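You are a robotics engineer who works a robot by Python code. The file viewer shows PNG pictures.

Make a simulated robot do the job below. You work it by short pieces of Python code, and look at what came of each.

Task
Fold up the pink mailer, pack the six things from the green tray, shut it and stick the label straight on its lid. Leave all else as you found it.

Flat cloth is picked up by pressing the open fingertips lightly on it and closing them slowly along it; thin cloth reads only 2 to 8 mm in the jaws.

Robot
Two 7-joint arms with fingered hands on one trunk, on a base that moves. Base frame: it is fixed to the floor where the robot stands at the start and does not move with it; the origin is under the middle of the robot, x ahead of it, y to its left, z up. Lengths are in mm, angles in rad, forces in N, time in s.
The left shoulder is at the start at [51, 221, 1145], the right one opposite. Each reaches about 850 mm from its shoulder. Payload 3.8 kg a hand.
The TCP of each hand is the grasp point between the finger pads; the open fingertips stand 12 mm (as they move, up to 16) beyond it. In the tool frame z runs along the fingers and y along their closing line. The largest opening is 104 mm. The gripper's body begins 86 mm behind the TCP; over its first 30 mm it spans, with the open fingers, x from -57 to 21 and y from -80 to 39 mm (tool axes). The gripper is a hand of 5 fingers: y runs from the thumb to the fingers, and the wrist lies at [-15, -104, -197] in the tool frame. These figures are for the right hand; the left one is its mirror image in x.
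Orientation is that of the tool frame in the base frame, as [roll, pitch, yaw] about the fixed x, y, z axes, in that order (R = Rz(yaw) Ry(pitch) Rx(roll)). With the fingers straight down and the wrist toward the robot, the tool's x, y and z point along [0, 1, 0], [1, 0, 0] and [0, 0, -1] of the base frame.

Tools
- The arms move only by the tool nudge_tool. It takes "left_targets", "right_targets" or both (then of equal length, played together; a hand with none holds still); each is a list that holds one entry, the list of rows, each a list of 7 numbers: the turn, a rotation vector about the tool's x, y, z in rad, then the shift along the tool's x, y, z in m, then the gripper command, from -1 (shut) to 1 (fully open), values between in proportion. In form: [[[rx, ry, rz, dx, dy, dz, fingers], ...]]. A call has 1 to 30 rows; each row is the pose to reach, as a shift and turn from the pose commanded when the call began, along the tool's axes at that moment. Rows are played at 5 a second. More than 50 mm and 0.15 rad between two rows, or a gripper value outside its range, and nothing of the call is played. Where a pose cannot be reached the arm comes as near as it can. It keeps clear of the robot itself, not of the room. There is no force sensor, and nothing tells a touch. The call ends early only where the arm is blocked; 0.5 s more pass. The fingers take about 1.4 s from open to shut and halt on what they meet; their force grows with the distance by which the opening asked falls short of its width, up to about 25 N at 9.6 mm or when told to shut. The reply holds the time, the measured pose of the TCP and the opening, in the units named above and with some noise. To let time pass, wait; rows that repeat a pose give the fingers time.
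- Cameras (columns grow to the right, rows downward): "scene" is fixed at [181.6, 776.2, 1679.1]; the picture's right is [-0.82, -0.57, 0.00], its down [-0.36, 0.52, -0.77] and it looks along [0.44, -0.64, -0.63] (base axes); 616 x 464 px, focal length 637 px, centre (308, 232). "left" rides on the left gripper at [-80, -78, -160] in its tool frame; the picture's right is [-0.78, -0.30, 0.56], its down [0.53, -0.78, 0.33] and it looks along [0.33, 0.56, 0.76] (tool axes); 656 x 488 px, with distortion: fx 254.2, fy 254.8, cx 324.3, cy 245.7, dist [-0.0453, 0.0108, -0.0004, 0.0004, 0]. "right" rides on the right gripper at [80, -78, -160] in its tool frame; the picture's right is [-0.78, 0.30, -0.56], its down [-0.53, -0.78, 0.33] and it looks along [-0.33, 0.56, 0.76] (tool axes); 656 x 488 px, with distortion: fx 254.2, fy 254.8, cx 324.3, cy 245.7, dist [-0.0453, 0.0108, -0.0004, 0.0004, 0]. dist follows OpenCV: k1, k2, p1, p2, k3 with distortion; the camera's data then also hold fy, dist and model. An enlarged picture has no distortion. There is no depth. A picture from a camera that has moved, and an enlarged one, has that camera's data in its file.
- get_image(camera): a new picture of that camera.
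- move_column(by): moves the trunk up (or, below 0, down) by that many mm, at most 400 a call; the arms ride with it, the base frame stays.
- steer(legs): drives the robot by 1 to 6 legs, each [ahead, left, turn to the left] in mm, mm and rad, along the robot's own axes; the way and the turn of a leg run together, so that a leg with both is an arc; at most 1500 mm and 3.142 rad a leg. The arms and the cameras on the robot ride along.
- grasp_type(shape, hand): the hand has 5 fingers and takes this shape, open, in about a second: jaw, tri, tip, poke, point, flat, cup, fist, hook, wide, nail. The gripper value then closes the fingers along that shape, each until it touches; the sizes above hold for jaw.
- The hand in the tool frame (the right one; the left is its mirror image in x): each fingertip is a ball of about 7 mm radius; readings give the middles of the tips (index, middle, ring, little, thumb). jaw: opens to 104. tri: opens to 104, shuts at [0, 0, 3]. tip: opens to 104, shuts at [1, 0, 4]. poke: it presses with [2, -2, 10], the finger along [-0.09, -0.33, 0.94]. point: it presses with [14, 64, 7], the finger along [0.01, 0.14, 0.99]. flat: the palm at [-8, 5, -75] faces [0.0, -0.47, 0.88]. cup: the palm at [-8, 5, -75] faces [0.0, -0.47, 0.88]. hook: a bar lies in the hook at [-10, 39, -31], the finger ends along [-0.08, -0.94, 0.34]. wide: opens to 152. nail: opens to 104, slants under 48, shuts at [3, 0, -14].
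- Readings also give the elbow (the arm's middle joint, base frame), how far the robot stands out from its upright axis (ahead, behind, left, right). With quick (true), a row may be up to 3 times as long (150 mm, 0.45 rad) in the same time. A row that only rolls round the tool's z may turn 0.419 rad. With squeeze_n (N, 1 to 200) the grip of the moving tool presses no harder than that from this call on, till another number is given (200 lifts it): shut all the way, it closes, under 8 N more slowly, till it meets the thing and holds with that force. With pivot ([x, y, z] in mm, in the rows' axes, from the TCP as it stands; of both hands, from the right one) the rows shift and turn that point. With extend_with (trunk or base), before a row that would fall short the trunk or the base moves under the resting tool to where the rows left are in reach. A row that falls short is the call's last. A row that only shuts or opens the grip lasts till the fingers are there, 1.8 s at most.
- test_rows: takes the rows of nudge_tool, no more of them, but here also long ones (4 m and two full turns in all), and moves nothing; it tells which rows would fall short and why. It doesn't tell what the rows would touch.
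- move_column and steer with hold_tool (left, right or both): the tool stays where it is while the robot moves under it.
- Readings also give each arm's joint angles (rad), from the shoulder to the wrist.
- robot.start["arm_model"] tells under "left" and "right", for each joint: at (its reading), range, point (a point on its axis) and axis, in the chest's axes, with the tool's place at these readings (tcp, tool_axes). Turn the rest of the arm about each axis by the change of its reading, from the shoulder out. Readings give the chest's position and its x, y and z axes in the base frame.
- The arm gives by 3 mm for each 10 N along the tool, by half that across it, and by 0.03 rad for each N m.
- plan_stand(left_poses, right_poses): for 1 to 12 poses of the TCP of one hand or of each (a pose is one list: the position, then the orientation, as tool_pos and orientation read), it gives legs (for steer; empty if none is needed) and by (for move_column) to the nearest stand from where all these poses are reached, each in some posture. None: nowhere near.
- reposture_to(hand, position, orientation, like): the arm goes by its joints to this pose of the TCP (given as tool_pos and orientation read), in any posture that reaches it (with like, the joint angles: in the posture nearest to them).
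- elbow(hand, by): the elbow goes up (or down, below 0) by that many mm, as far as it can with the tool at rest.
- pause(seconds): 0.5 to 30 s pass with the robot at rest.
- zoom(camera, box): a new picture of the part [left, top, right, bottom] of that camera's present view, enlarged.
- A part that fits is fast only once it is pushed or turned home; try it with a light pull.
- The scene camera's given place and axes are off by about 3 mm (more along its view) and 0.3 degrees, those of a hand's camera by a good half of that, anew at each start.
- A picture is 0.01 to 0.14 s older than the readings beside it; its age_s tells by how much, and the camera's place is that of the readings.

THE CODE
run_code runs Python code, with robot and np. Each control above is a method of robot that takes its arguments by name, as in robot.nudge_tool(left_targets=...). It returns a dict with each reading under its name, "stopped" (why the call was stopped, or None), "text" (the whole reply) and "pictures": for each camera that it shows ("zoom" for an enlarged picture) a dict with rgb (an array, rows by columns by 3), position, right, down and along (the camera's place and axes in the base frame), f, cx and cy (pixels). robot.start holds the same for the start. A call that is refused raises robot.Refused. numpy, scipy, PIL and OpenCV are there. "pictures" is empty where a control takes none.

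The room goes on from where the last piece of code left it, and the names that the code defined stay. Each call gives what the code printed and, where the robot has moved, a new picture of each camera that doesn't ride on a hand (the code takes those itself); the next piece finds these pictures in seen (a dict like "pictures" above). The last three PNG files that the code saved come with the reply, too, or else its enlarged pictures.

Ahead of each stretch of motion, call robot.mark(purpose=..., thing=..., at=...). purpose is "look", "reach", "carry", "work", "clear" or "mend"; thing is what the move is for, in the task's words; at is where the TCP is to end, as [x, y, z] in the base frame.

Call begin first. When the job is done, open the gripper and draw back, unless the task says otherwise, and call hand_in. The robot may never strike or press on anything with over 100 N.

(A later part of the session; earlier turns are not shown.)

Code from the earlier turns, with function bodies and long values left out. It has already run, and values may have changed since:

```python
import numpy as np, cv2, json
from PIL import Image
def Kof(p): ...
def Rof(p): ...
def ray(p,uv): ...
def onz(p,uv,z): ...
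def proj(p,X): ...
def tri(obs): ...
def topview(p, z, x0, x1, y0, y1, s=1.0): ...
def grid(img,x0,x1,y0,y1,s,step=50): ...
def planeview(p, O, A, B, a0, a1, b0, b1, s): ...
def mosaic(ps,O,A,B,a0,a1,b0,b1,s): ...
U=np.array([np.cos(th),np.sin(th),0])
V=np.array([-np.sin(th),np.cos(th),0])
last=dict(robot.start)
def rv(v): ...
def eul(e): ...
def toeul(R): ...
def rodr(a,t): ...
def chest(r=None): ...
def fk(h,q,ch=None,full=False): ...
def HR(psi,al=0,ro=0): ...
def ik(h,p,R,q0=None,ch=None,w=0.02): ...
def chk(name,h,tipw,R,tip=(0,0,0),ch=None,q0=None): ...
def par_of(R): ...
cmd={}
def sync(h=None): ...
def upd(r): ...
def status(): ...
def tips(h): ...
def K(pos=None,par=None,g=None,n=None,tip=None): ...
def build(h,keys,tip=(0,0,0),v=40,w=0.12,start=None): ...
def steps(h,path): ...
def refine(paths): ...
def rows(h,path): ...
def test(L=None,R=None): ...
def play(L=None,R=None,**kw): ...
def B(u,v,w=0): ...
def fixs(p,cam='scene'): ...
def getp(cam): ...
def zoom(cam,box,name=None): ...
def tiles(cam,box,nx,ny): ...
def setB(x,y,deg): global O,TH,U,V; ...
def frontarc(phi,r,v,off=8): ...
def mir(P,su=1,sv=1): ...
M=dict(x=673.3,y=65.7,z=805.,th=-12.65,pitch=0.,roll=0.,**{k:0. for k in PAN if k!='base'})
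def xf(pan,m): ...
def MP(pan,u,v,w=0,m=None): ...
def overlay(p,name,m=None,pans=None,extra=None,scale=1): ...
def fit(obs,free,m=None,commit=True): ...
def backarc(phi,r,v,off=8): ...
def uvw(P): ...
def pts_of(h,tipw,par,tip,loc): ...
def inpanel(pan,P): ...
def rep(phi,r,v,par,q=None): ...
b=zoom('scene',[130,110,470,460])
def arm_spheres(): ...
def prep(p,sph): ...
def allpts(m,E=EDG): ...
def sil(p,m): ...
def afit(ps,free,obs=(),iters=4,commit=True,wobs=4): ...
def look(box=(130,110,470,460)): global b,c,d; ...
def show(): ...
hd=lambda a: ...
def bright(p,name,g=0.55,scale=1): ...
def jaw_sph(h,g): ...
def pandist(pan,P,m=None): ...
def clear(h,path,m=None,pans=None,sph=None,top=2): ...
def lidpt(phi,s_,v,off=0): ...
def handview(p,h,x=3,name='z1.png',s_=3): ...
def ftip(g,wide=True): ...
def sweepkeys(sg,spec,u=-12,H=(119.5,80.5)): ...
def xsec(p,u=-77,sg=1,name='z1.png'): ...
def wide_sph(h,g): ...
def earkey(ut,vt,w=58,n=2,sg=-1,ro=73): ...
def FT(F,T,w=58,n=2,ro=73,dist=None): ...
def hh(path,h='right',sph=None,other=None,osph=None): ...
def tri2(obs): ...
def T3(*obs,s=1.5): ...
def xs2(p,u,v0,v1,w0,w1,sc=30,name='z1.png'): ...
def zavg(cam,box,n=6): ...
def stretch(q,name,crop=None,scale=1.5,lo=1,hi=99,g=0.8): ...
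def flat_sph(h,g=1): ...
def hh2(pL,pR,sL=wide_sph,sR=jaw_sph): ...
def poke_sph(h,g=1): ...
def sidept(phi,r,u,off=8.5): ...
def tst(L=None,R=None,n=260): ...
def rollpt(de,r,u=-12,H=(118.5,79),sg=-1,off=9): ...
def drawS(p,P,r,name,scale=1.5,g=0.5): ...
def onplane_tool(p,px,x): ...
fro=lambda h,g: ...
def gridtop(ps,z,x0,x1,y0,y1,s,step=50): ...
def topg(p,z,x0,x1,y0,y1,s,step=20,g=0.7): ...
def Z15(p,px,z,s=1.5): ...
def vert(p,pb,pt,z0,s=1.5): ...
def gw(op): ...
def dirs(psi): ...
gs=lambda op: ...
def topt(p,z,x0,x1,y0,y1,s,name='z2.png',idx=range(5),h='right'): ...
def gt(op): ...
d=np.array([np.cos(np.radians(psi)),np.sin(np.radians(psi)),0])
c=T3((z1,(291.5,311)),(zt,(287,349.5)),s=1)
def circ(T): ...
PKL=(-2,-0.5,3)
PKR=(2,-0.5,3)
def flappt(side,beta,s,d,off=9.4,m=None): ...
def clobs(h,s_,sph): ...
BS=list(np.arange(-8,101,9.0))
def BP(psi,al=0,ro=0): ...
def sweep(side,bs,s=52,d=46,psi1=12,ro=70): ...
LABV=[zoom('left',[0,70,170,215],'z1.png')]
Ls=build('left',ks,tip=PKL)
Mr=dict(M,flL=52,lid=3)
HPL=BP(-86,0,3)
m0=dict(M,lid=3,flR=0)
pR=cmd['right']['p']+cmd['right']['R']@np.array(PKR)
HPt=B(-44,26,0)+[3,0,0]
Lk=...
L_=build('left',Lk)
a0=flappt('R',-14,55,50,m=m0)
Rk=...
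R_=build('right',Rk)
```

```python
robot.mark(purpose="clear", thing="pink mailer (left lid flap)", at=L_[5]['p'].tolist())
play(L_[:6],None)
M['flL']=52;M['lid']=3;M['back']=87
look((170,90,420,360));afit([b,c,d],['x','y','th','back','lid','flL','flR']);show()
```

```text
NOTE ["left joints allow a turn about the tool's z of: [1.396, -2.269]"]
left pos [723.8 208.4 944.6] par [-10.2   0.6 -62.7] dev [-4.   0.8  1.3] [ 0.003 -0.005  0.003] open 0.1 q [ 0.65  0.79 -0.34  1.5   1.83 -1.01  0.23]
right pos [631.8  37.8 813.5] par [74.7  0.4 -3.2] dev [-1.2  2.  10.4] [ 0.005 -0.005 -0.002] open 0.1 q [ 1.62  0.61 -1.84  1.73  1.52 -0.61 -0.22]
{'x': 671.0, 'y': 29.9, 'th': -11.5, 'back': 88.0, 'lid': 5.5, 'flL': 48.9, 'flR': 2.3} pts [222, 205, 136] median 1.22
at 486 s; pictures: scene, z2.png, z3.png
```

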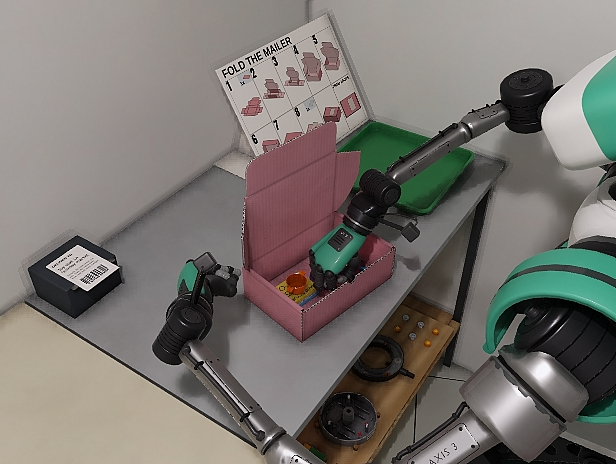

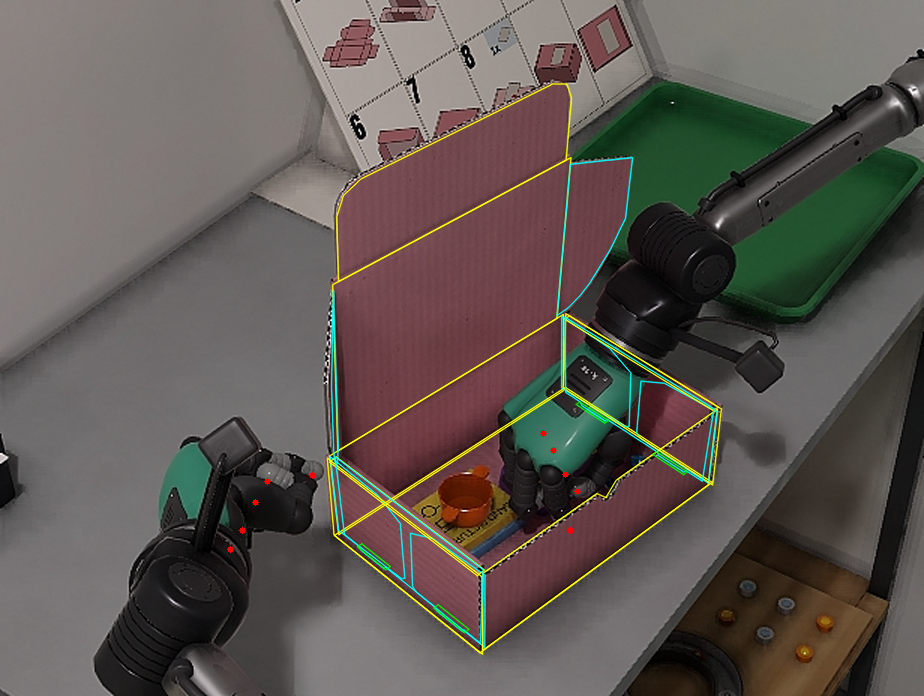

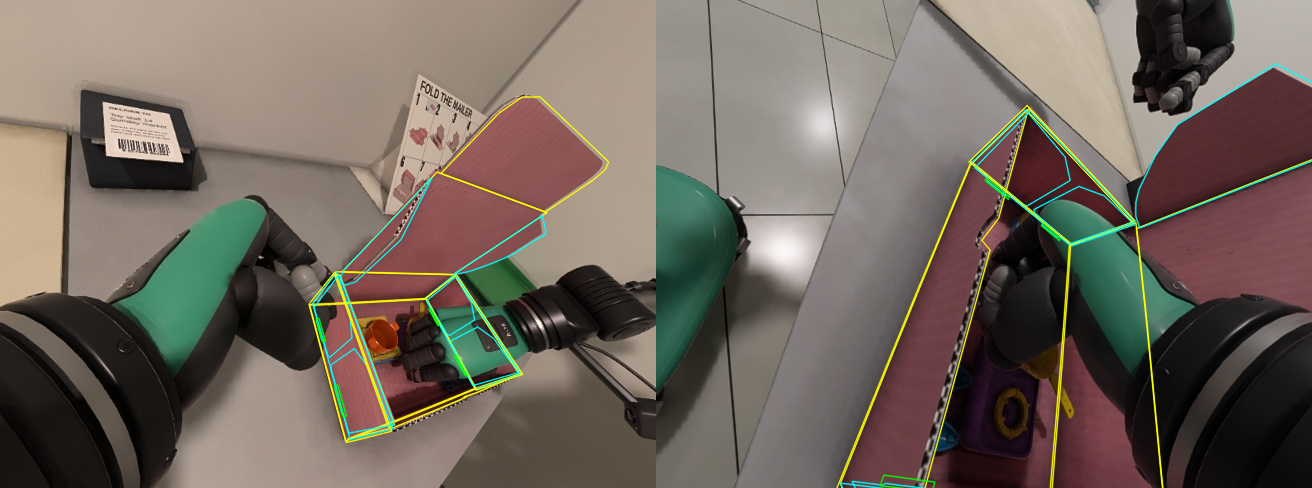

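```python
M['flL']=45;M['flR']=0
HPL=BP(-80,0,3);HPt=B(-44,24,0)+[3,0,0]
Lk=[K(B(-48,180,148),BP(-15,0,-48),tip=PKL,n=4),K(B(-82,105,135),BP(-48,0,-22),tip=PKL,n=5),K(HPt+[-6,0,95],BP(-74,0,-2),tip=PKL,n=5),K(HPt+[0,0,40],HPL,tip=PKL,n=3),K(HPt+[0,0,9],tip=PKL,n=3),K(HPt+[0,0,-7],tip=PKL,n=4)]
L_=build('left',Lk)
a0=flappt('R',-14,55,50)
Rk=[K(pR+[0,0,45],tip=PKR,n=3),K(B(-50,-40,118),BP(70,0,8),tip=PKR,n=3),K(B(-45,-170,145),BP(35,0,35),tip=PKR,n=5),K(B(35,-240,142),BP(12,0,58),tip=PKR,n=5),K(a0+10*U-55*V+[0,0,5],BP(0,0,68),tip=PKR,n=4),K(a0+5*U,BP(0,0,70),tip=PKR,n=4)]
R_=build('right',Rk)
print(len(L_),len(R_),tst(L_,R_))
clear('left',L_[4::2]+L_[-1:],sph=poke_sph,top=3);print([clobs('left',s_,poke_sph)[0] for s_ in L_[-4:]])
clear('right',R_[4::2]+R_[-1:],sph=poke_sph)
hh2(L_[::2],R_[::2],poke_sph,poke_sph)
clear('left',L_[-2:-1],m=dict(M,lid=15,back=90),sph=poke_sph,pans=['flL','lid','tuck'],top=3)
```

```text
24 24 every row is in reach
0 [-58. 176. 148.] [(49, 'flL', 'f1mid'), (78, 'oL', 'f0tip'), (78, 'sL', 'f0tip')] low 945 f0tip
1 [-76. 143. 144.] [(42, 'flL', 'f2kn'), (59, 'oL', 'f0tip'), (59, 'sL', 'f0tip')] low 940 f0tip
2 [-79. 107. 137.] [(35, 'flL', 'f3kn'), (50, 'front', 'f0tip'), (51, 'iL', 'f0tip')] low 932 f0tip
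3 [-66.  66. 126.] [(40, 'front', 'f0tip'), (52, 'flL', 'palm2'), (61, 'iL', 'f0tip')] low 921 f0tip
4 [-49.  29. 109.] [(32, 'front', 'f0tip'), (58, 'lid', 'f3kn'), (66, 'tuck', 'palm2')] low 903 f0tip
5 [-42.  24.  82.] [(27, 'front', 'f0tip'), (59, 'lid', 'f3kn'), (66, 'flL', 'wrist')] low 876 f0tip
6 [-39.  24.  43.] [(17, 'front', 'thdist'), (32, 'base', 'f0tip'), (43, 'iL', 'thmid')] low 838 f0tip
7 [-39.  24.  20.] [(9, 'base', 'f0tip'), (11, 'front', 'thmid'), (36, 'flL', 'wrist')] low 814 f0tip
8 [-39.  24.   6.] [(-4, 'base', 'f0tip'), (11, 'front', 'thbase'), (34, 'flL', 'wrist')] low 801 f0tip
9 [-39.  24.  -2.] [(-4, 'base', 'f0tip'), (6, 'front', 'thbase'), (27, 'iL', 'body')] low 792 f0tip
10 [-39.  24.  -4.] [(-2, 'base', 'f0tip'), (6, 'front', 'thbase'), (26, 'iL', 'body')] low 790 f0tip
[(8, 'poth', 'f3mid'), (5, 'poth', 'f3mid'), (3, 'poth', 'f3mid'), (2, 'poth', 'f3mid')]
0 [-44. -23. 101.] [(31, 'front', 'f0tip'), (56, 'lid', 'f3kn')] low 895 f0tip
1 [-49. -61. 129.] [(49, 'front', 'f0tip'), (49, 'lid', 'f3kn')] low 924 f0tip
2 [ -48. -119.  142.] [(46, 'flR', 'f3kn'), (54, 'iR', 'f0tip')] low 937 f0tip
3 [ -43. -172.  146.] [(59, 'flR', 'f2kn'), (74, 'oR', 'f0tip')] low 942 f0tip
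4 [ -19. -213.  145.] [(65, 'flR', 'f1mid'), (102, 'oR', 'f0tip')] low 942 f0tip
5 [  19. -241.  143.] [(74, 'flR', 'f0dist'), (124, 'oR', 'f0tip')] low 932 f3mid
6 [  56. -239.  141.] [(51, 'flR', 'f0tip'), (116, 'lid', 'f0tip')] low 922 f3mid
7 [  99. -224.  139.] [(37, 'flR', 'f0tip'), (101, 'lid', 'f0tip')] low 914 f3mid
8 [ 110. -210.  136.] [(33, 'flR', 'f0tip'), (90, 'lid', 'f0tip')] low 909 f3mid
9 [ 107. -181.  134.] [(19, 'flR', 'thdist'), (62, 'lid', 'f0tip')] low 906 f3mid
10 [ 104. -162.  132.] [(1, 'flR', 'thdist'), (45, 'lid', 'f0tip')] low 904 f3mid
0 158 f0tip f1kn | 1 146 f0tip f0kn | 2 156 f0tip f1mid | 3 173 f0mid f0prox | 4 195 f1mid f0mid | 5 204 f1mid f0tip | 6 199 f1mid f0tip | 7 222 f1mid f0tip | 8 234 f1mid f0tip | 9 239 f3kn f0tip | 10 232 f3kn f0tip | 11 208 f3kn f0tip | 
0 [-39.  24.  -2.] [(12, 'flL', 'wrist'), (47, 'lid', 'wrist'), (48, 'tuck', 'wrist')] low 792 f0tip
at 486 s; pictures: scene
```

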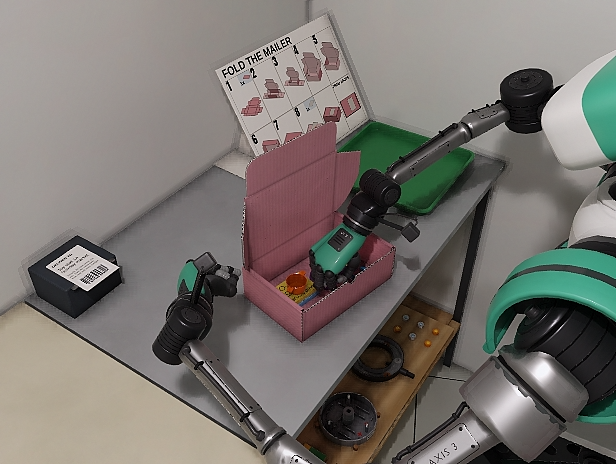

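```python
robot.mark(purpose="reach", thing="pink mailer (right lid flap; left finger holds the floor)", at=R_[-1]['p'].tolist())
play(L_,R_)
print(uvw(tips('left')[0]).round(1),uvw(tips('right')[0]).round(1),last['left_fingertips'][0])
look((170,90,440,360));afit([b,c,d],['x','y','th','back','lid']);show()
```

```text
NOTE ["left joints allow a turn about the tool's z of: [2.443, -2.618]", "right joints allow a turn about the tool's z of: [0.0, -1.92]"]
left pos [635.8  59.8 813.8] par [-91.5   0.4   3.7] dev [-1.8 -1.8 12.7] [-0.008 -0.011  0.   ] open 0.1 q [ 0.88  0.54 -0.87  1.63  1.33 -1.28 -0.87]
right pos [ 740.2 -150.6  937.7] par [-11.3   0.4  70.2] dev [-0.3 -0.5  0.5] [ 0.004 -0.003 -0.002] open 0.1 q [ 1.13  1.2  -1.32  1.75  2.69 -0.13 -0.06]
[-43.6  23.1   6.4] [ 105.3 -159.6  133.9] [-3.0, -1.4, 2.2]
{'x': 669.0, 'y': 25.6, 'th': -11.8, 'back': 89.9, 'lid': 1.2} pts [210, 138, 101] median 1.62
at 494 s; pictures: scene, z2.png, z3.png
```

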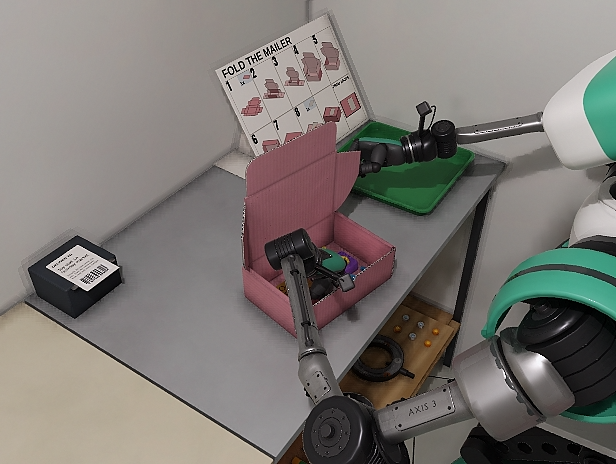

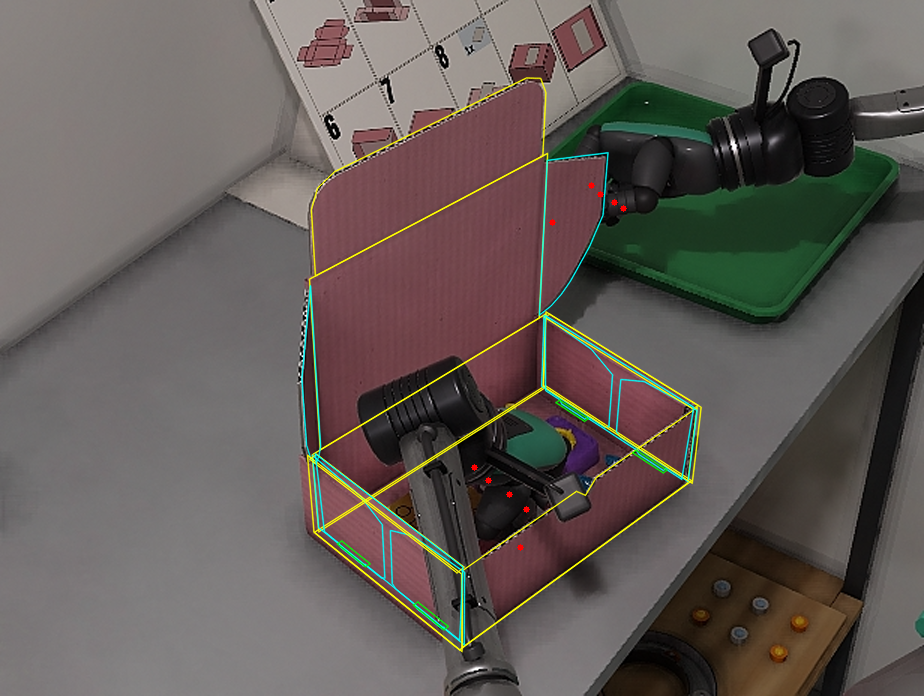

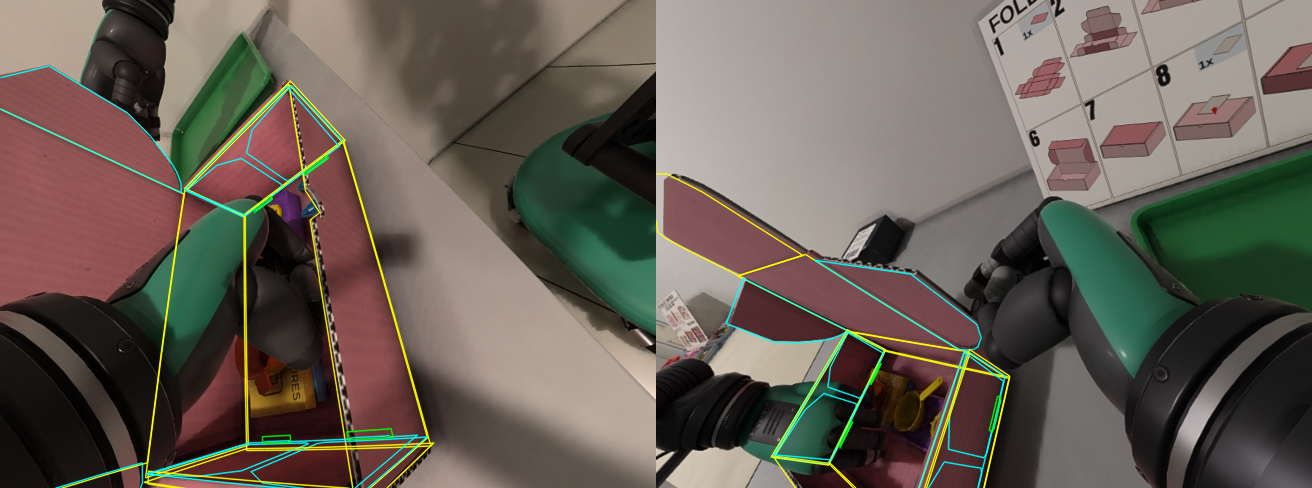

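```python
M.update(x=671.0,y=29.5,th=-11.5,back=88,lid=5);setB(M['x'],M['y'],M['th'])
robot.mark(purpose="work", thing="pink mailer (right lid flap)", at=flappt('R',100,54,46).tolist())
ks=[K(flappt('R',be,54,49-3*max(be,0)/100)+[0.5,0.5,-1],BP(-10*max(be,0)/100,0,70),tip=PKR,n=1) for be in BS]
Rs=build('right',ks,tip=PKR)
print(tst(None,Rs))
play(None,Rs)
print(uvw(tips('right')[0]).round(1),last['right_fingertips'][0])
M['flR']=95;M['lid']=8;M['back']=90
look((170,90,440,360));afit([b,c,d],['lid','flR']);show()
```

```text
every row is in reach
NOTE ["right joints allow a turn about the tool's z of: [0.0, -5.934]"]
left pos [636.8  59.3 812. ] par [-91.5   0.4   3.7] dev [-0.8 -2.3 10.9] [-0.008 -0.011  0.   ] open 0.1 q [ 0.88  0.54 -0.87  1.63  1.33 -1.28 -0.87]
right pos [675.8 -93.2 932.9] par [-21.    0.6  70.1] dev [-3.9 -2.8  1.3] [ 0.001 -0.004 -0.001] open 0.1 q [ 1.3   1.26 -1.64  2.14  2.75  0.41 -0.07]
[  26.1 -116.2  129.8] [2.7, -3.6, 1.7]
{'lid': 1.5, 'flR': 92.7} pts [197, 131, 153] median 2.6
at 497 s; pictures: scene, z2.png, z3.png
```

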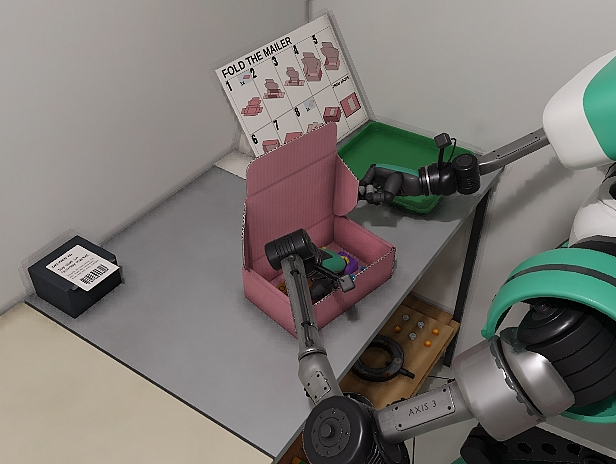

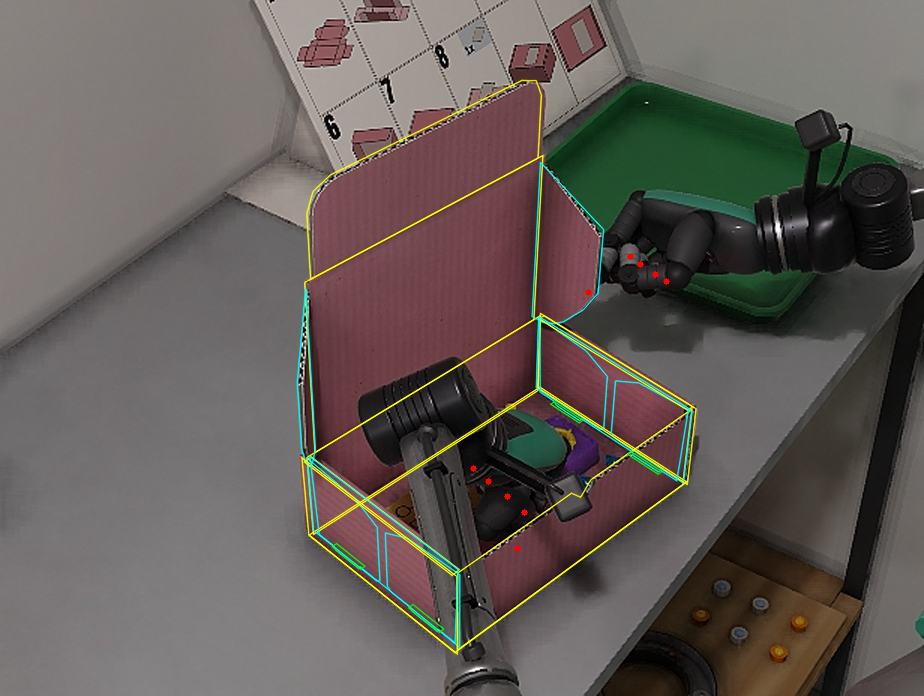

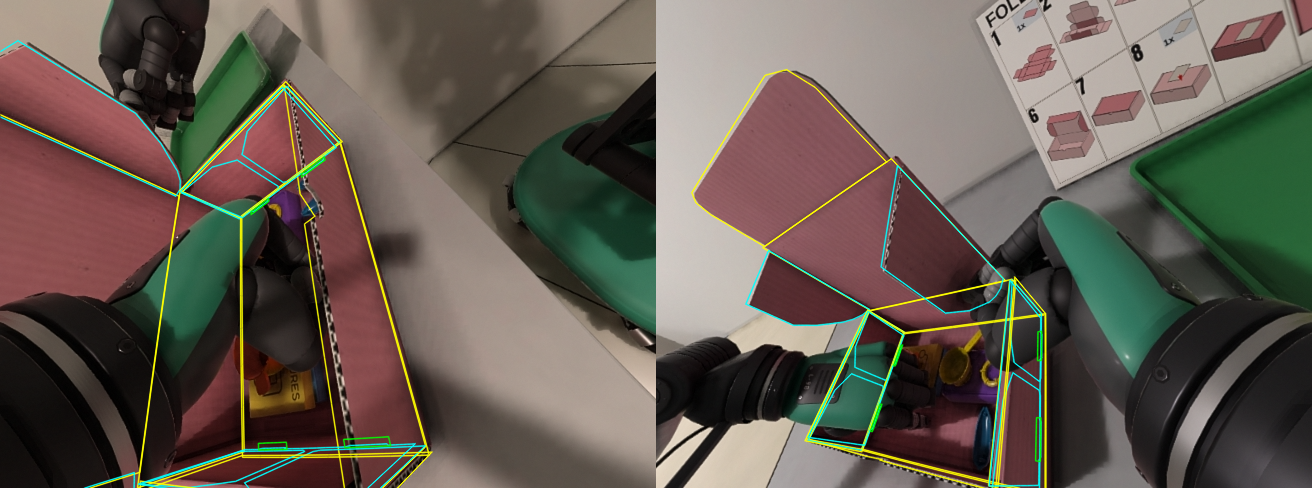

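```python
m1=dict(M,back=89,lid=3,flL=45,flR=45)
SC,DC=115,33
aR=flappt('R',30,SC,DC+2,m=m1)-6*V;aL=flappt('L',30,SC,DC+2,m=m1)+6*V
pL=cmd['left']['p']+cmd['left']['R']@np.array(PKL)
Rk=[K(B(32,-140,131),BP(-8,0,70),tip=PKR,n=2),K(B(45,-182,140),BP(-2,0,70),tip=PKR,n=3),K(aR-22*V+4*U,BP(6,0,70),tip=PKR,n=5)]
R_=build('right',Rk)
Lk=[K(n=4),K(pL+[0,0,48],tip=PKL,n=3),K(B(-55,34,105),BP(-72,0,-4),tip=PKL,n=3),K(B(-85,110,150),BP(-48,0,-25),tip=PKL,n=4),K(B(-45,200,180),BP(-18,0,-52),tip=PKL,n=5),K(aL+22*V+4*U,BP(-6,0,-70),tip=PKL,n=6)]
L_=build('left',Lk)
print(len(L_),len(R_),tst(L_,R_+[R_[-1]]*(len(L_)-len(R_))))
clear('left',L_[6:],m=m1,sph=poke_sph)
clear('right',R_[3:],m=m1,sph=poke_sph)
ns=lambda h,g:tuple(x[1:] for x in poke_sph(h,g))
for be in (45,60,80,100):
    for psi in (-6,):
        R0=HR(*BP(psi*(100-be)/55,0,-70));s_=dict(p=flappt('L',be,SC,DC,m=m1)-R0@np.array(PKL),R=R0,g=1)
        print(be,end=' ');clear('left',[s_],m=dict(m1,flL=be),sph=ns)
```

```text
25 10 every row is in reach
0 [-39.  25.  44.] [(17, 'front', 'thdist'), (34, 'base', 'f0tip')] low 838 f0tip
1 [-42.  26.  65.] [(24, 'front', 'thdist'), (54, 'iL', 'thmid')] low 860 f0tip
2 [-47.  29.  89.] [(24, 'front', 'f0tip'), (63, 'lid', 'f3kn')] low 883 f0tip
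3 [-53.  34. 108.] [(29, 'front', 'f0tip'), (64, 'lid', 'f3kn')] low 902 f0tip
4 [-59.  46. 122.] [(38, 'front', 'f0tip'), (66, 'lid', 'f3kn')] low 916 f0tip
5 [-68.  67. 133.] [(47, 'front', 'f0tip'), (55, 'flL', 'palm2')] low 928 f0tip
6 [-77.  91. 143.] [(42, 'flL', 'palm2'), (56, 'front', 'f0tip')] low 939 f0tip
7 [-82. 112. 152.] [(35, 'flL', 'f3kn'), (65, 'front', 'f0tip')] low 948 f0tip
8 [-83. 132. 159.] [(38, 'flL', 'f3kn'), (73, 'front', 'f0tip')] low 955 f0tip
9 [-78. 156. 166.] [(50, 'flL', 'f2mid'), (85, 'oL', 'f0tip')] low 962 f0tip
10 [-69. 178. 172.] [(53, 'flL', 'f1mid'), (99, 'oL', 'f0tip')] low 969 f0tip
11 [-57. 195. 177.] [(61, 'flL', 'f1mid'), (112, 'oL', 'f0tip')] low 973 f3mid
12 [-43. 203. 180.] [(67, 'flL', 'f1mid'), (120, 'oL', 'f0tip')] low 972 f3mid
13 [-29. 206. 183.] [(61, 'flL', 'f0dist'), (124, 'oL', 'f0tip')] low 970 f3mid
14 [-13. 207. 185.] [(51, 'flL', 'f0tip'), (119, 'lid', 'f0tip')] low 969 f3mid
15 [  5. 205. 188.] [(39, 'flL', 'f0tip'), (106, 'lid', 'f0tip')] low 967 f3mid
16 [ 25. 201. 189.] [(28, 'flL', 'f0tip'), (91, 'lid', 'f0tip')] low 966 f3mid
17 [ 47. 192. 190.] [(25, 'flL', 'f0tip'), (73, 'lid', 'f0tip')] low 964 f3mid
18 [ 71. 178. 191.] [(32, 'flL', 'f0tip'), (54, 'lid', 'f0tip')] low 963 f3mid
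0 [  42. -178.  135.] [(10, 'flR', 'f0tip'), (63, 'lid', 'f0tip')] low 907 f3mid
1 [  45. -186.  139.] [(18, 'flR', 'f0tip'), (68, 'lid', 'f0tip')] low 911 f3mid
2 [  48. -185.  145.] [(19, 'flR', 'f0tip'), (66, 'lid', 'f0tip')] low 917 f3mid
3 [  53. -184.  153.] [(22, 'flR', 'f0tip'), (64, 'lid', 'f0tip')] low 925 f3mid
4 [  58. -183.  164.] [(25, 'flR', 'f0tip'), (61, 'lid', 'f0tip')] low 936 f3mid
5 [  64. -181.  177.] [(28, 'flR', 'f0tip'), (58, 'lid', 'f0tip')] low 949 f3mid
6 [  71. -178.  191.] [(32, 'flR', 'f0tip'), (54, 'lid', 'f0tip')] low 963 f3mid
45 0 [ 60. 145. 190.] [(9, 'flL', 'thdist'), (37, 'lid', 'f0dist')] low 962 f3mid
60 0 [ 53. 140. 190.] [(17, 'flL', 'thdist'), (34, 'lid', 'f0dist')] low 962 f3mid
80 0 [ 46. 130. 190.] [(18, 'flL', 'f0dist'), (28, 'lid', 'f0dist')] low 962 f3mid
100 0 [ 43. 119. 190.] [(15, 'flL', 'f0dist'), (23, 'lid', 'f0dist')] low 962 f3mid
at 497 s; pictures: scene
```

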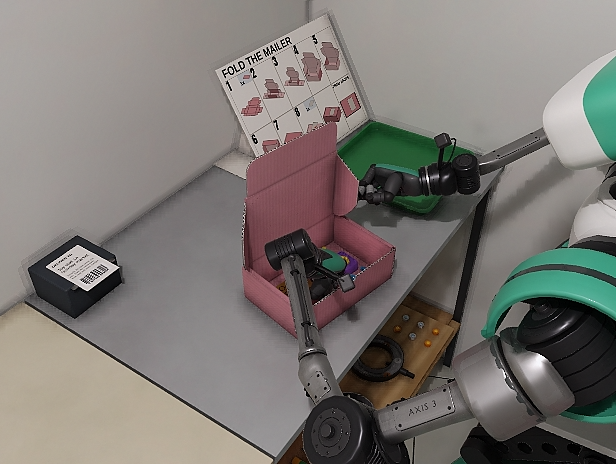

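```python
Rk=[K(B(34,-142,131),BP(-8,0,70),tip=PKR,n=2),K(B(50,-185,140),BP(-2,0,70),tip=PKR,n=3),K(aR-16*V+2*U,BP(6,0,70),tip=PKR,n=6)]
R_=build('right',Rk)
Lk[-1]=K(aL+16*V+2*U,BP(-6,0,-70),tip=PKL,n=6)
L_=build('left',Lk)
robot.mark(purpose="reach", thing="pink mailer (both lid flaps)", at=L_[-1]['p'].tolist())
play(L_,R_)
M.update(flL=45,flR=45,lid=3,back=89)
look((170,90,440,360));afit([b,c,d],['x','y','th','back','lid','flL','flR']);show()
print(uvw(tips('left')[0]).round(1),uvw(tips('right')[0]).round(1))
```

```text
NOTE ["left joints allow a turn about the tool's z of: [0.698, -1.745]", "right joints allow a turn about the tool's z of: [2.967, -2.269]"]
left pos [770.8 184.  996.4] par [-17.8   0.3 -69.8] dev [-2.2 -0.7  0.7] [ 0.002 -0.002 -0.001] open 0.1 q [ 0.97  0.6  -0.42  1.13  1.9  -1.23  0.14]
right pos [ 702.2 -155.5  997.1] par [-6.2 -0.4 70.1] dev [-2.  -2.3  1.4] [ 0.002  0.002 -0.006] open 0.1 q [ 0.66  1.24 -0.64  1.89  2.05 -0.4   0.53]
{'x': 669.5, 'y': 27.0, 'th': -11.4, 'back': 84.2, 'lid': 9.5, 'flL': 48.5, 'flR': 54.6} pts [281, 190, 156] median 1.34
[ 67.8 170.  192.1] [  66.4 -168.8  194.8]
at 504 s; pictures: scene, z2.png, z3.png
```

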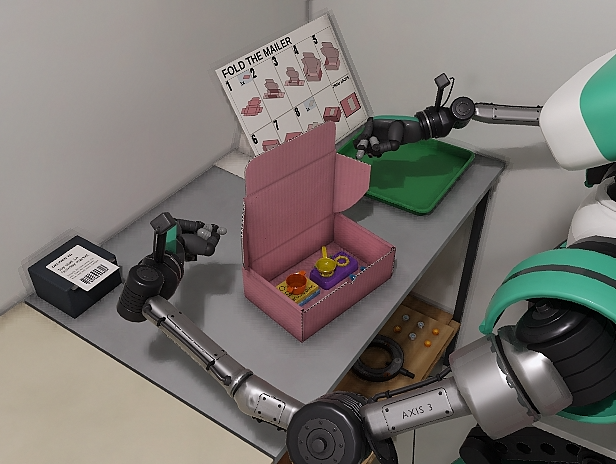

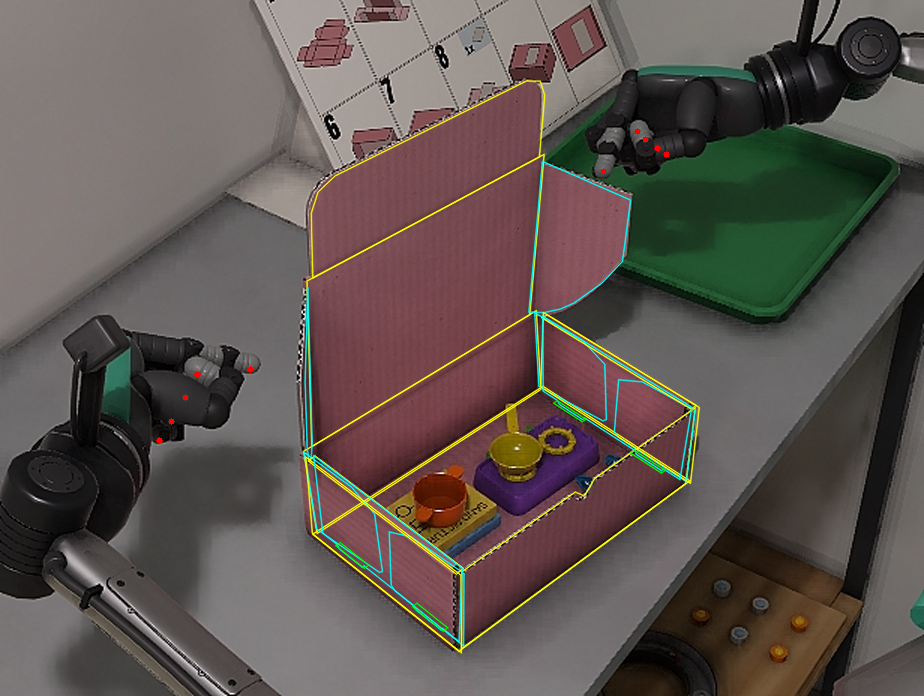

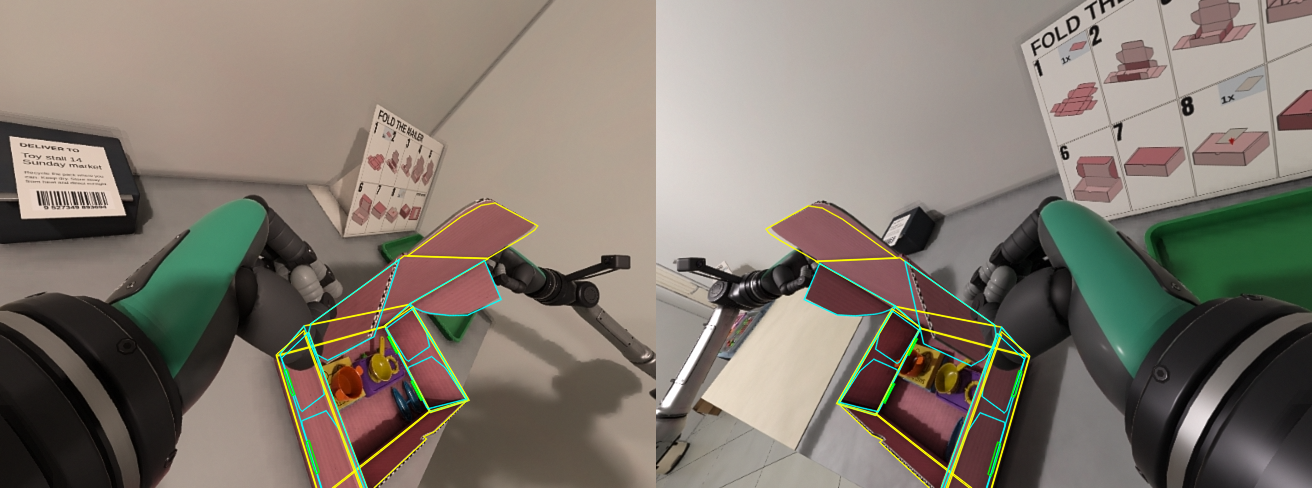

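```python
LABV.append(zoom('left',[0,110,170,237],'zz.png'))
zl=zoom('left',[265,295,385,385]);zr=zoom('right',[275,295,395,385]);zs=zoom('scene',[225,240,285,285]);zs2=zoom('scene',[305,190,365,235])
Image.fromarray(np.hstack([overlay(zl,None,pans=['back','lid','oL','flL']),overlay(zr,None,pans=['back','lid','oR','flR'])])).save('z1.png')
Image.fromarray(np.hstack([overlay(zs,None,pans=['back','lid','oL']),overlay(zs2,None,pans=['back','lid','oR'])])).save('z2.png')
```

```text
at 504 s; pictures: zz.png, z1.png, z2.png
```

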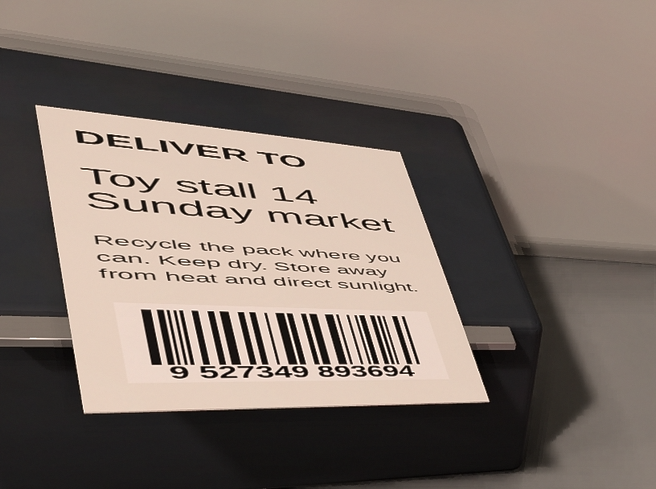

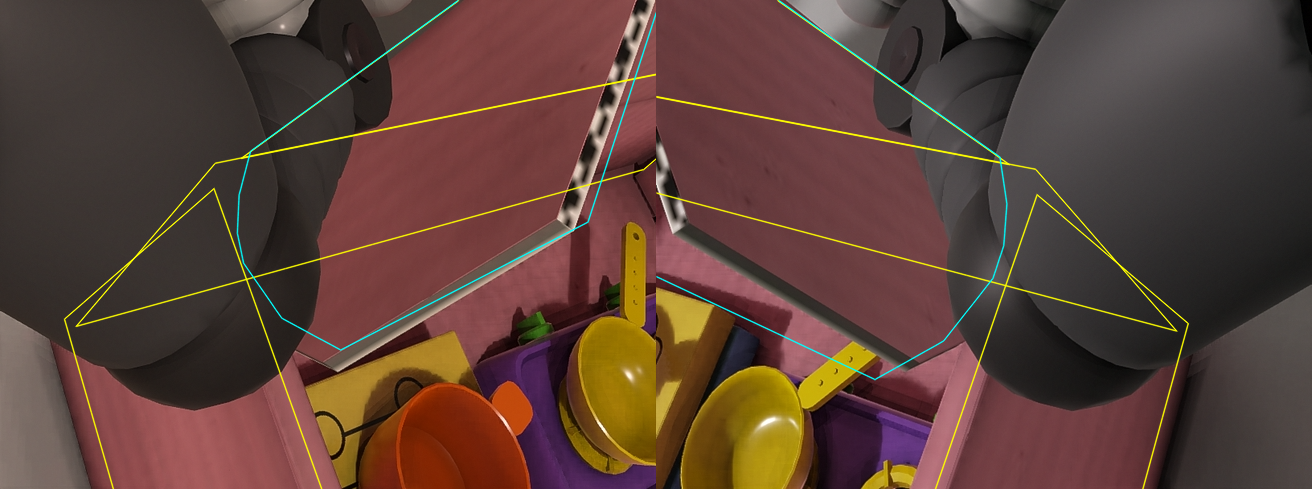

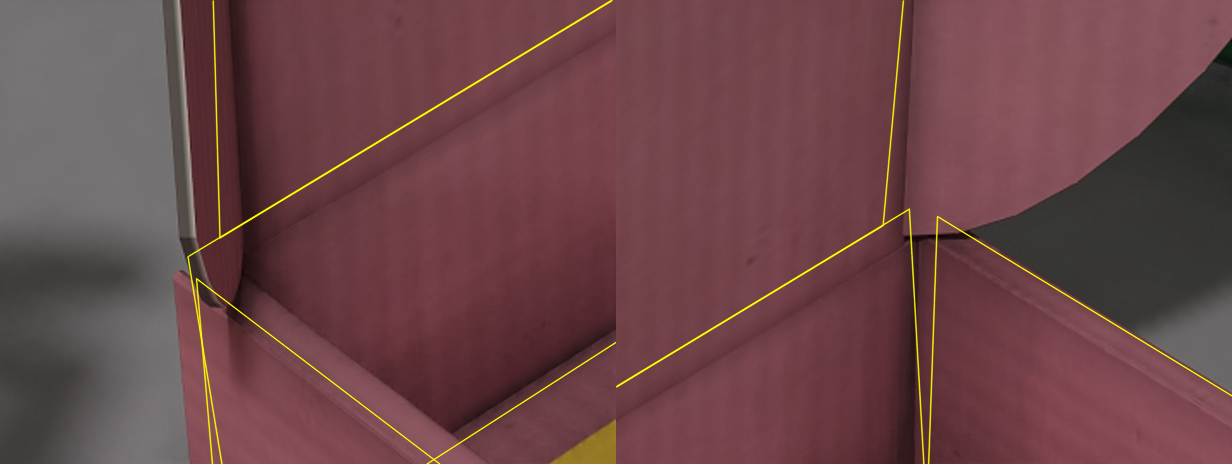

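```python
M.update(back=89.5,lid=3,flL=44,flR=46)
obs=[(zl,'flL',(282,180.5,-1.2),np.array([566,222.])),(zl,'flL',(224,180.5,-1.2),np.array([333,366.])),(zr,'flR',(282,-180.5,-1.2),np.array([24,226.])),(zr,'flR',(224,-180.5,-1.2),np.array([259,366.]))]
afit([b,c,d],['x','y','th','lid','flL','flR'],obs=obs)
for p,pan,q,px in obs: print((proj(p,MP(pan,*q))[0]-px).round())
Image.fromarray(np.hstack([overlay(zl,None,pans=['back','lid','oL','flL']),overlay(zr,None,pans=['back','lid','oR','flR'])])).save('z1.png')
Image.fromarray(np.hstack([overlay(zs,None,pans=['back','lid','oL']),overlay(zs2,None,pans=['back','lid','oR'])])).save('z2.png')
```

```text
{'x': 669.8, 'y': 27.4, 'th': -11.5, 'lid': 2.2, 'flL': 46.5, 'flR': 48.4} pts [266, 187, 183] median 2.05
[20. -3.]
[ 6. -3.]
[-36.  17.]
[-20.  16.]
at 504 s; pictures: z1.png, z2.png
```

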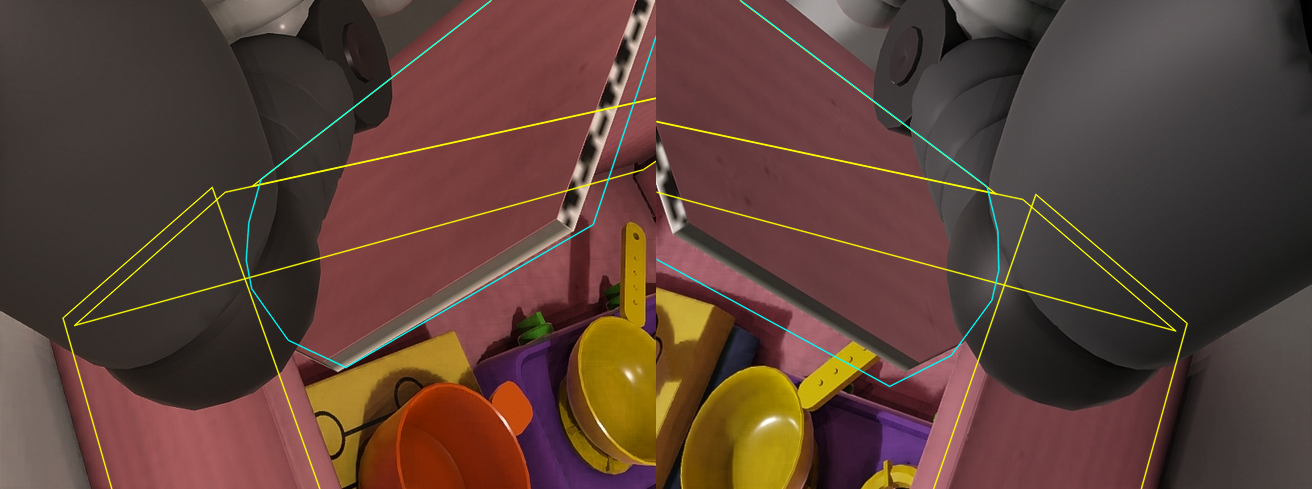

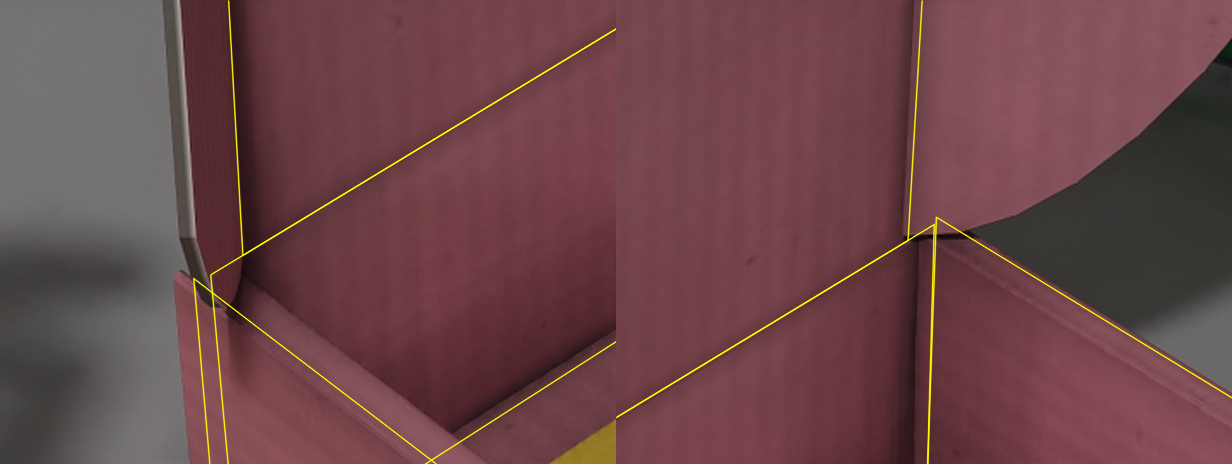

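```python
M.update(flL=44,flR=44)
offL=np.array([2.5,0.3,-1]);offR=np.array([2,2,-1.5])
def cpt(side,be,lid,dz=0):
    return flappt(side,be,SC,DC,m=dict(M,lid=lid))+(offL if side=='L' else offR)+[0,0,dz]
bs=[30,40,50,60,70,80,88,95,101,102]
kL=[K(cpt('L',30,M['lid'])+4*V,BP(-6,0,-70),tip=PKL,n=2)]+[K(cpt('L',be,M['lid'],-2*max(0,be-60)/40),BP(-6*min(1,(102-be)/55),0,-70),tip=PKL,n=1) for be in bs[1:]]
kR=[K(cpt('R',30,M['lid'])-4*V,BP(6,0,70),tip=PKR,n=2)]+[K(cpt('R',be,M['lid'],-2*max(0,be-60)/40),BP(6*min(1,(102-be)/55),0,70),tip=PKR,n=1) for be in bs[1:]]
L_=build('left',kL,tip=PKL);R_=build('right',kR,tip=PKR)
ls=np.linspace(M['lid'],66,14)[1:]
L2=build('left',[K(cpt('L',102,l,-4),BP(0,0,-70),tip=PKL,n=1) for l in ls],tip=PKL,start=L_[-1])
R2=build('right',[K(cpt('R',102,l,-4),BP(0,0,70),tip=PKR,n=1) for l in ls],tip=PKR,start=R_[-1])
print(tst(L_+L2,R_+R2))
clear('left',L2[-3:],m=[dict(M,lid=l,flL=100) for l in ls[-3:]],sph=poke_sph,top=4)
robot.mark(purpose="work", thing="pink mailer (lid flaps)", at=L_[-1]['p'].tolist())
play(L_,R_)
M.update(flL=96,flR=96)
look((170,90,440,360));afit([b,c,d],['x','y','th','lid','flL','flR']);show()
print(uvw(tips('left')[0]).round(1),uvw(tips('right')[0]).round(1),last['left_fingertips'][0],last['right_fingertips'][0])
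```

```text
every row is in reach
0 [-32. 118. 108.] [(0, 'flL', 'f0tip'), (22, 'lid', 'f0dist'), (23, 'iL', 'f0tip'), (23, 'sL', 'f0tip')] low 880 f3mid
1 [-34. 118.  98.] [(0, 'flL', 'f0tip'), (13, 'iL', 'f0tip'), (13, 'sL', 'f0tip'), (16, 'oL', 'f0tip')] low 870 f3mid
2 [-36. 118.  88.] [(0, 'flL', 'f0tip'), (3, 'iL', 'f0tip'), (3, 'sL', 'f0tip'), (7, 'oL', 'f0tip')] low 860 f3mid
NOTE ["left joints allow a turn about the tool's z of: [1.396, -2.094]", "right joints allow a turn about the tool's z of: [2.443, -6.283]"]
left pos [735.2 135.3 992.7] par [-12.6   0.7 -69.8] dev [-2.5  1.1  0.7] [ 0.003 -0.005 -0.007] open 0.1 q [ 0.77  0.69 -0.44  1.53  1.82 -0.96  0.38]
right pos [688.8 -95.2 993. ] par [-12.3  -0.6  70. ] dev [-1.5 -1.1  1.5] [ 0.     0.004 -0.004] open 0.1 q [ 0.73  1.21 -0.79  2.09  1.05 -0.29  1.54]
{'x': 635.9, 'y': 37.6, 'th': -9.8, 'lid': 5.4, 'flL': 46.1, 'flR': 51.0} pts [230, 158, 160] median 1.5
[ 80.8 109.3 189.2] [  73.9 -119.   190.5] [-2.8, -0.2, 3.2] [3.3, -1.1, 1.8]
at 507 s; pictures: scene, z2.png, z3.png
```

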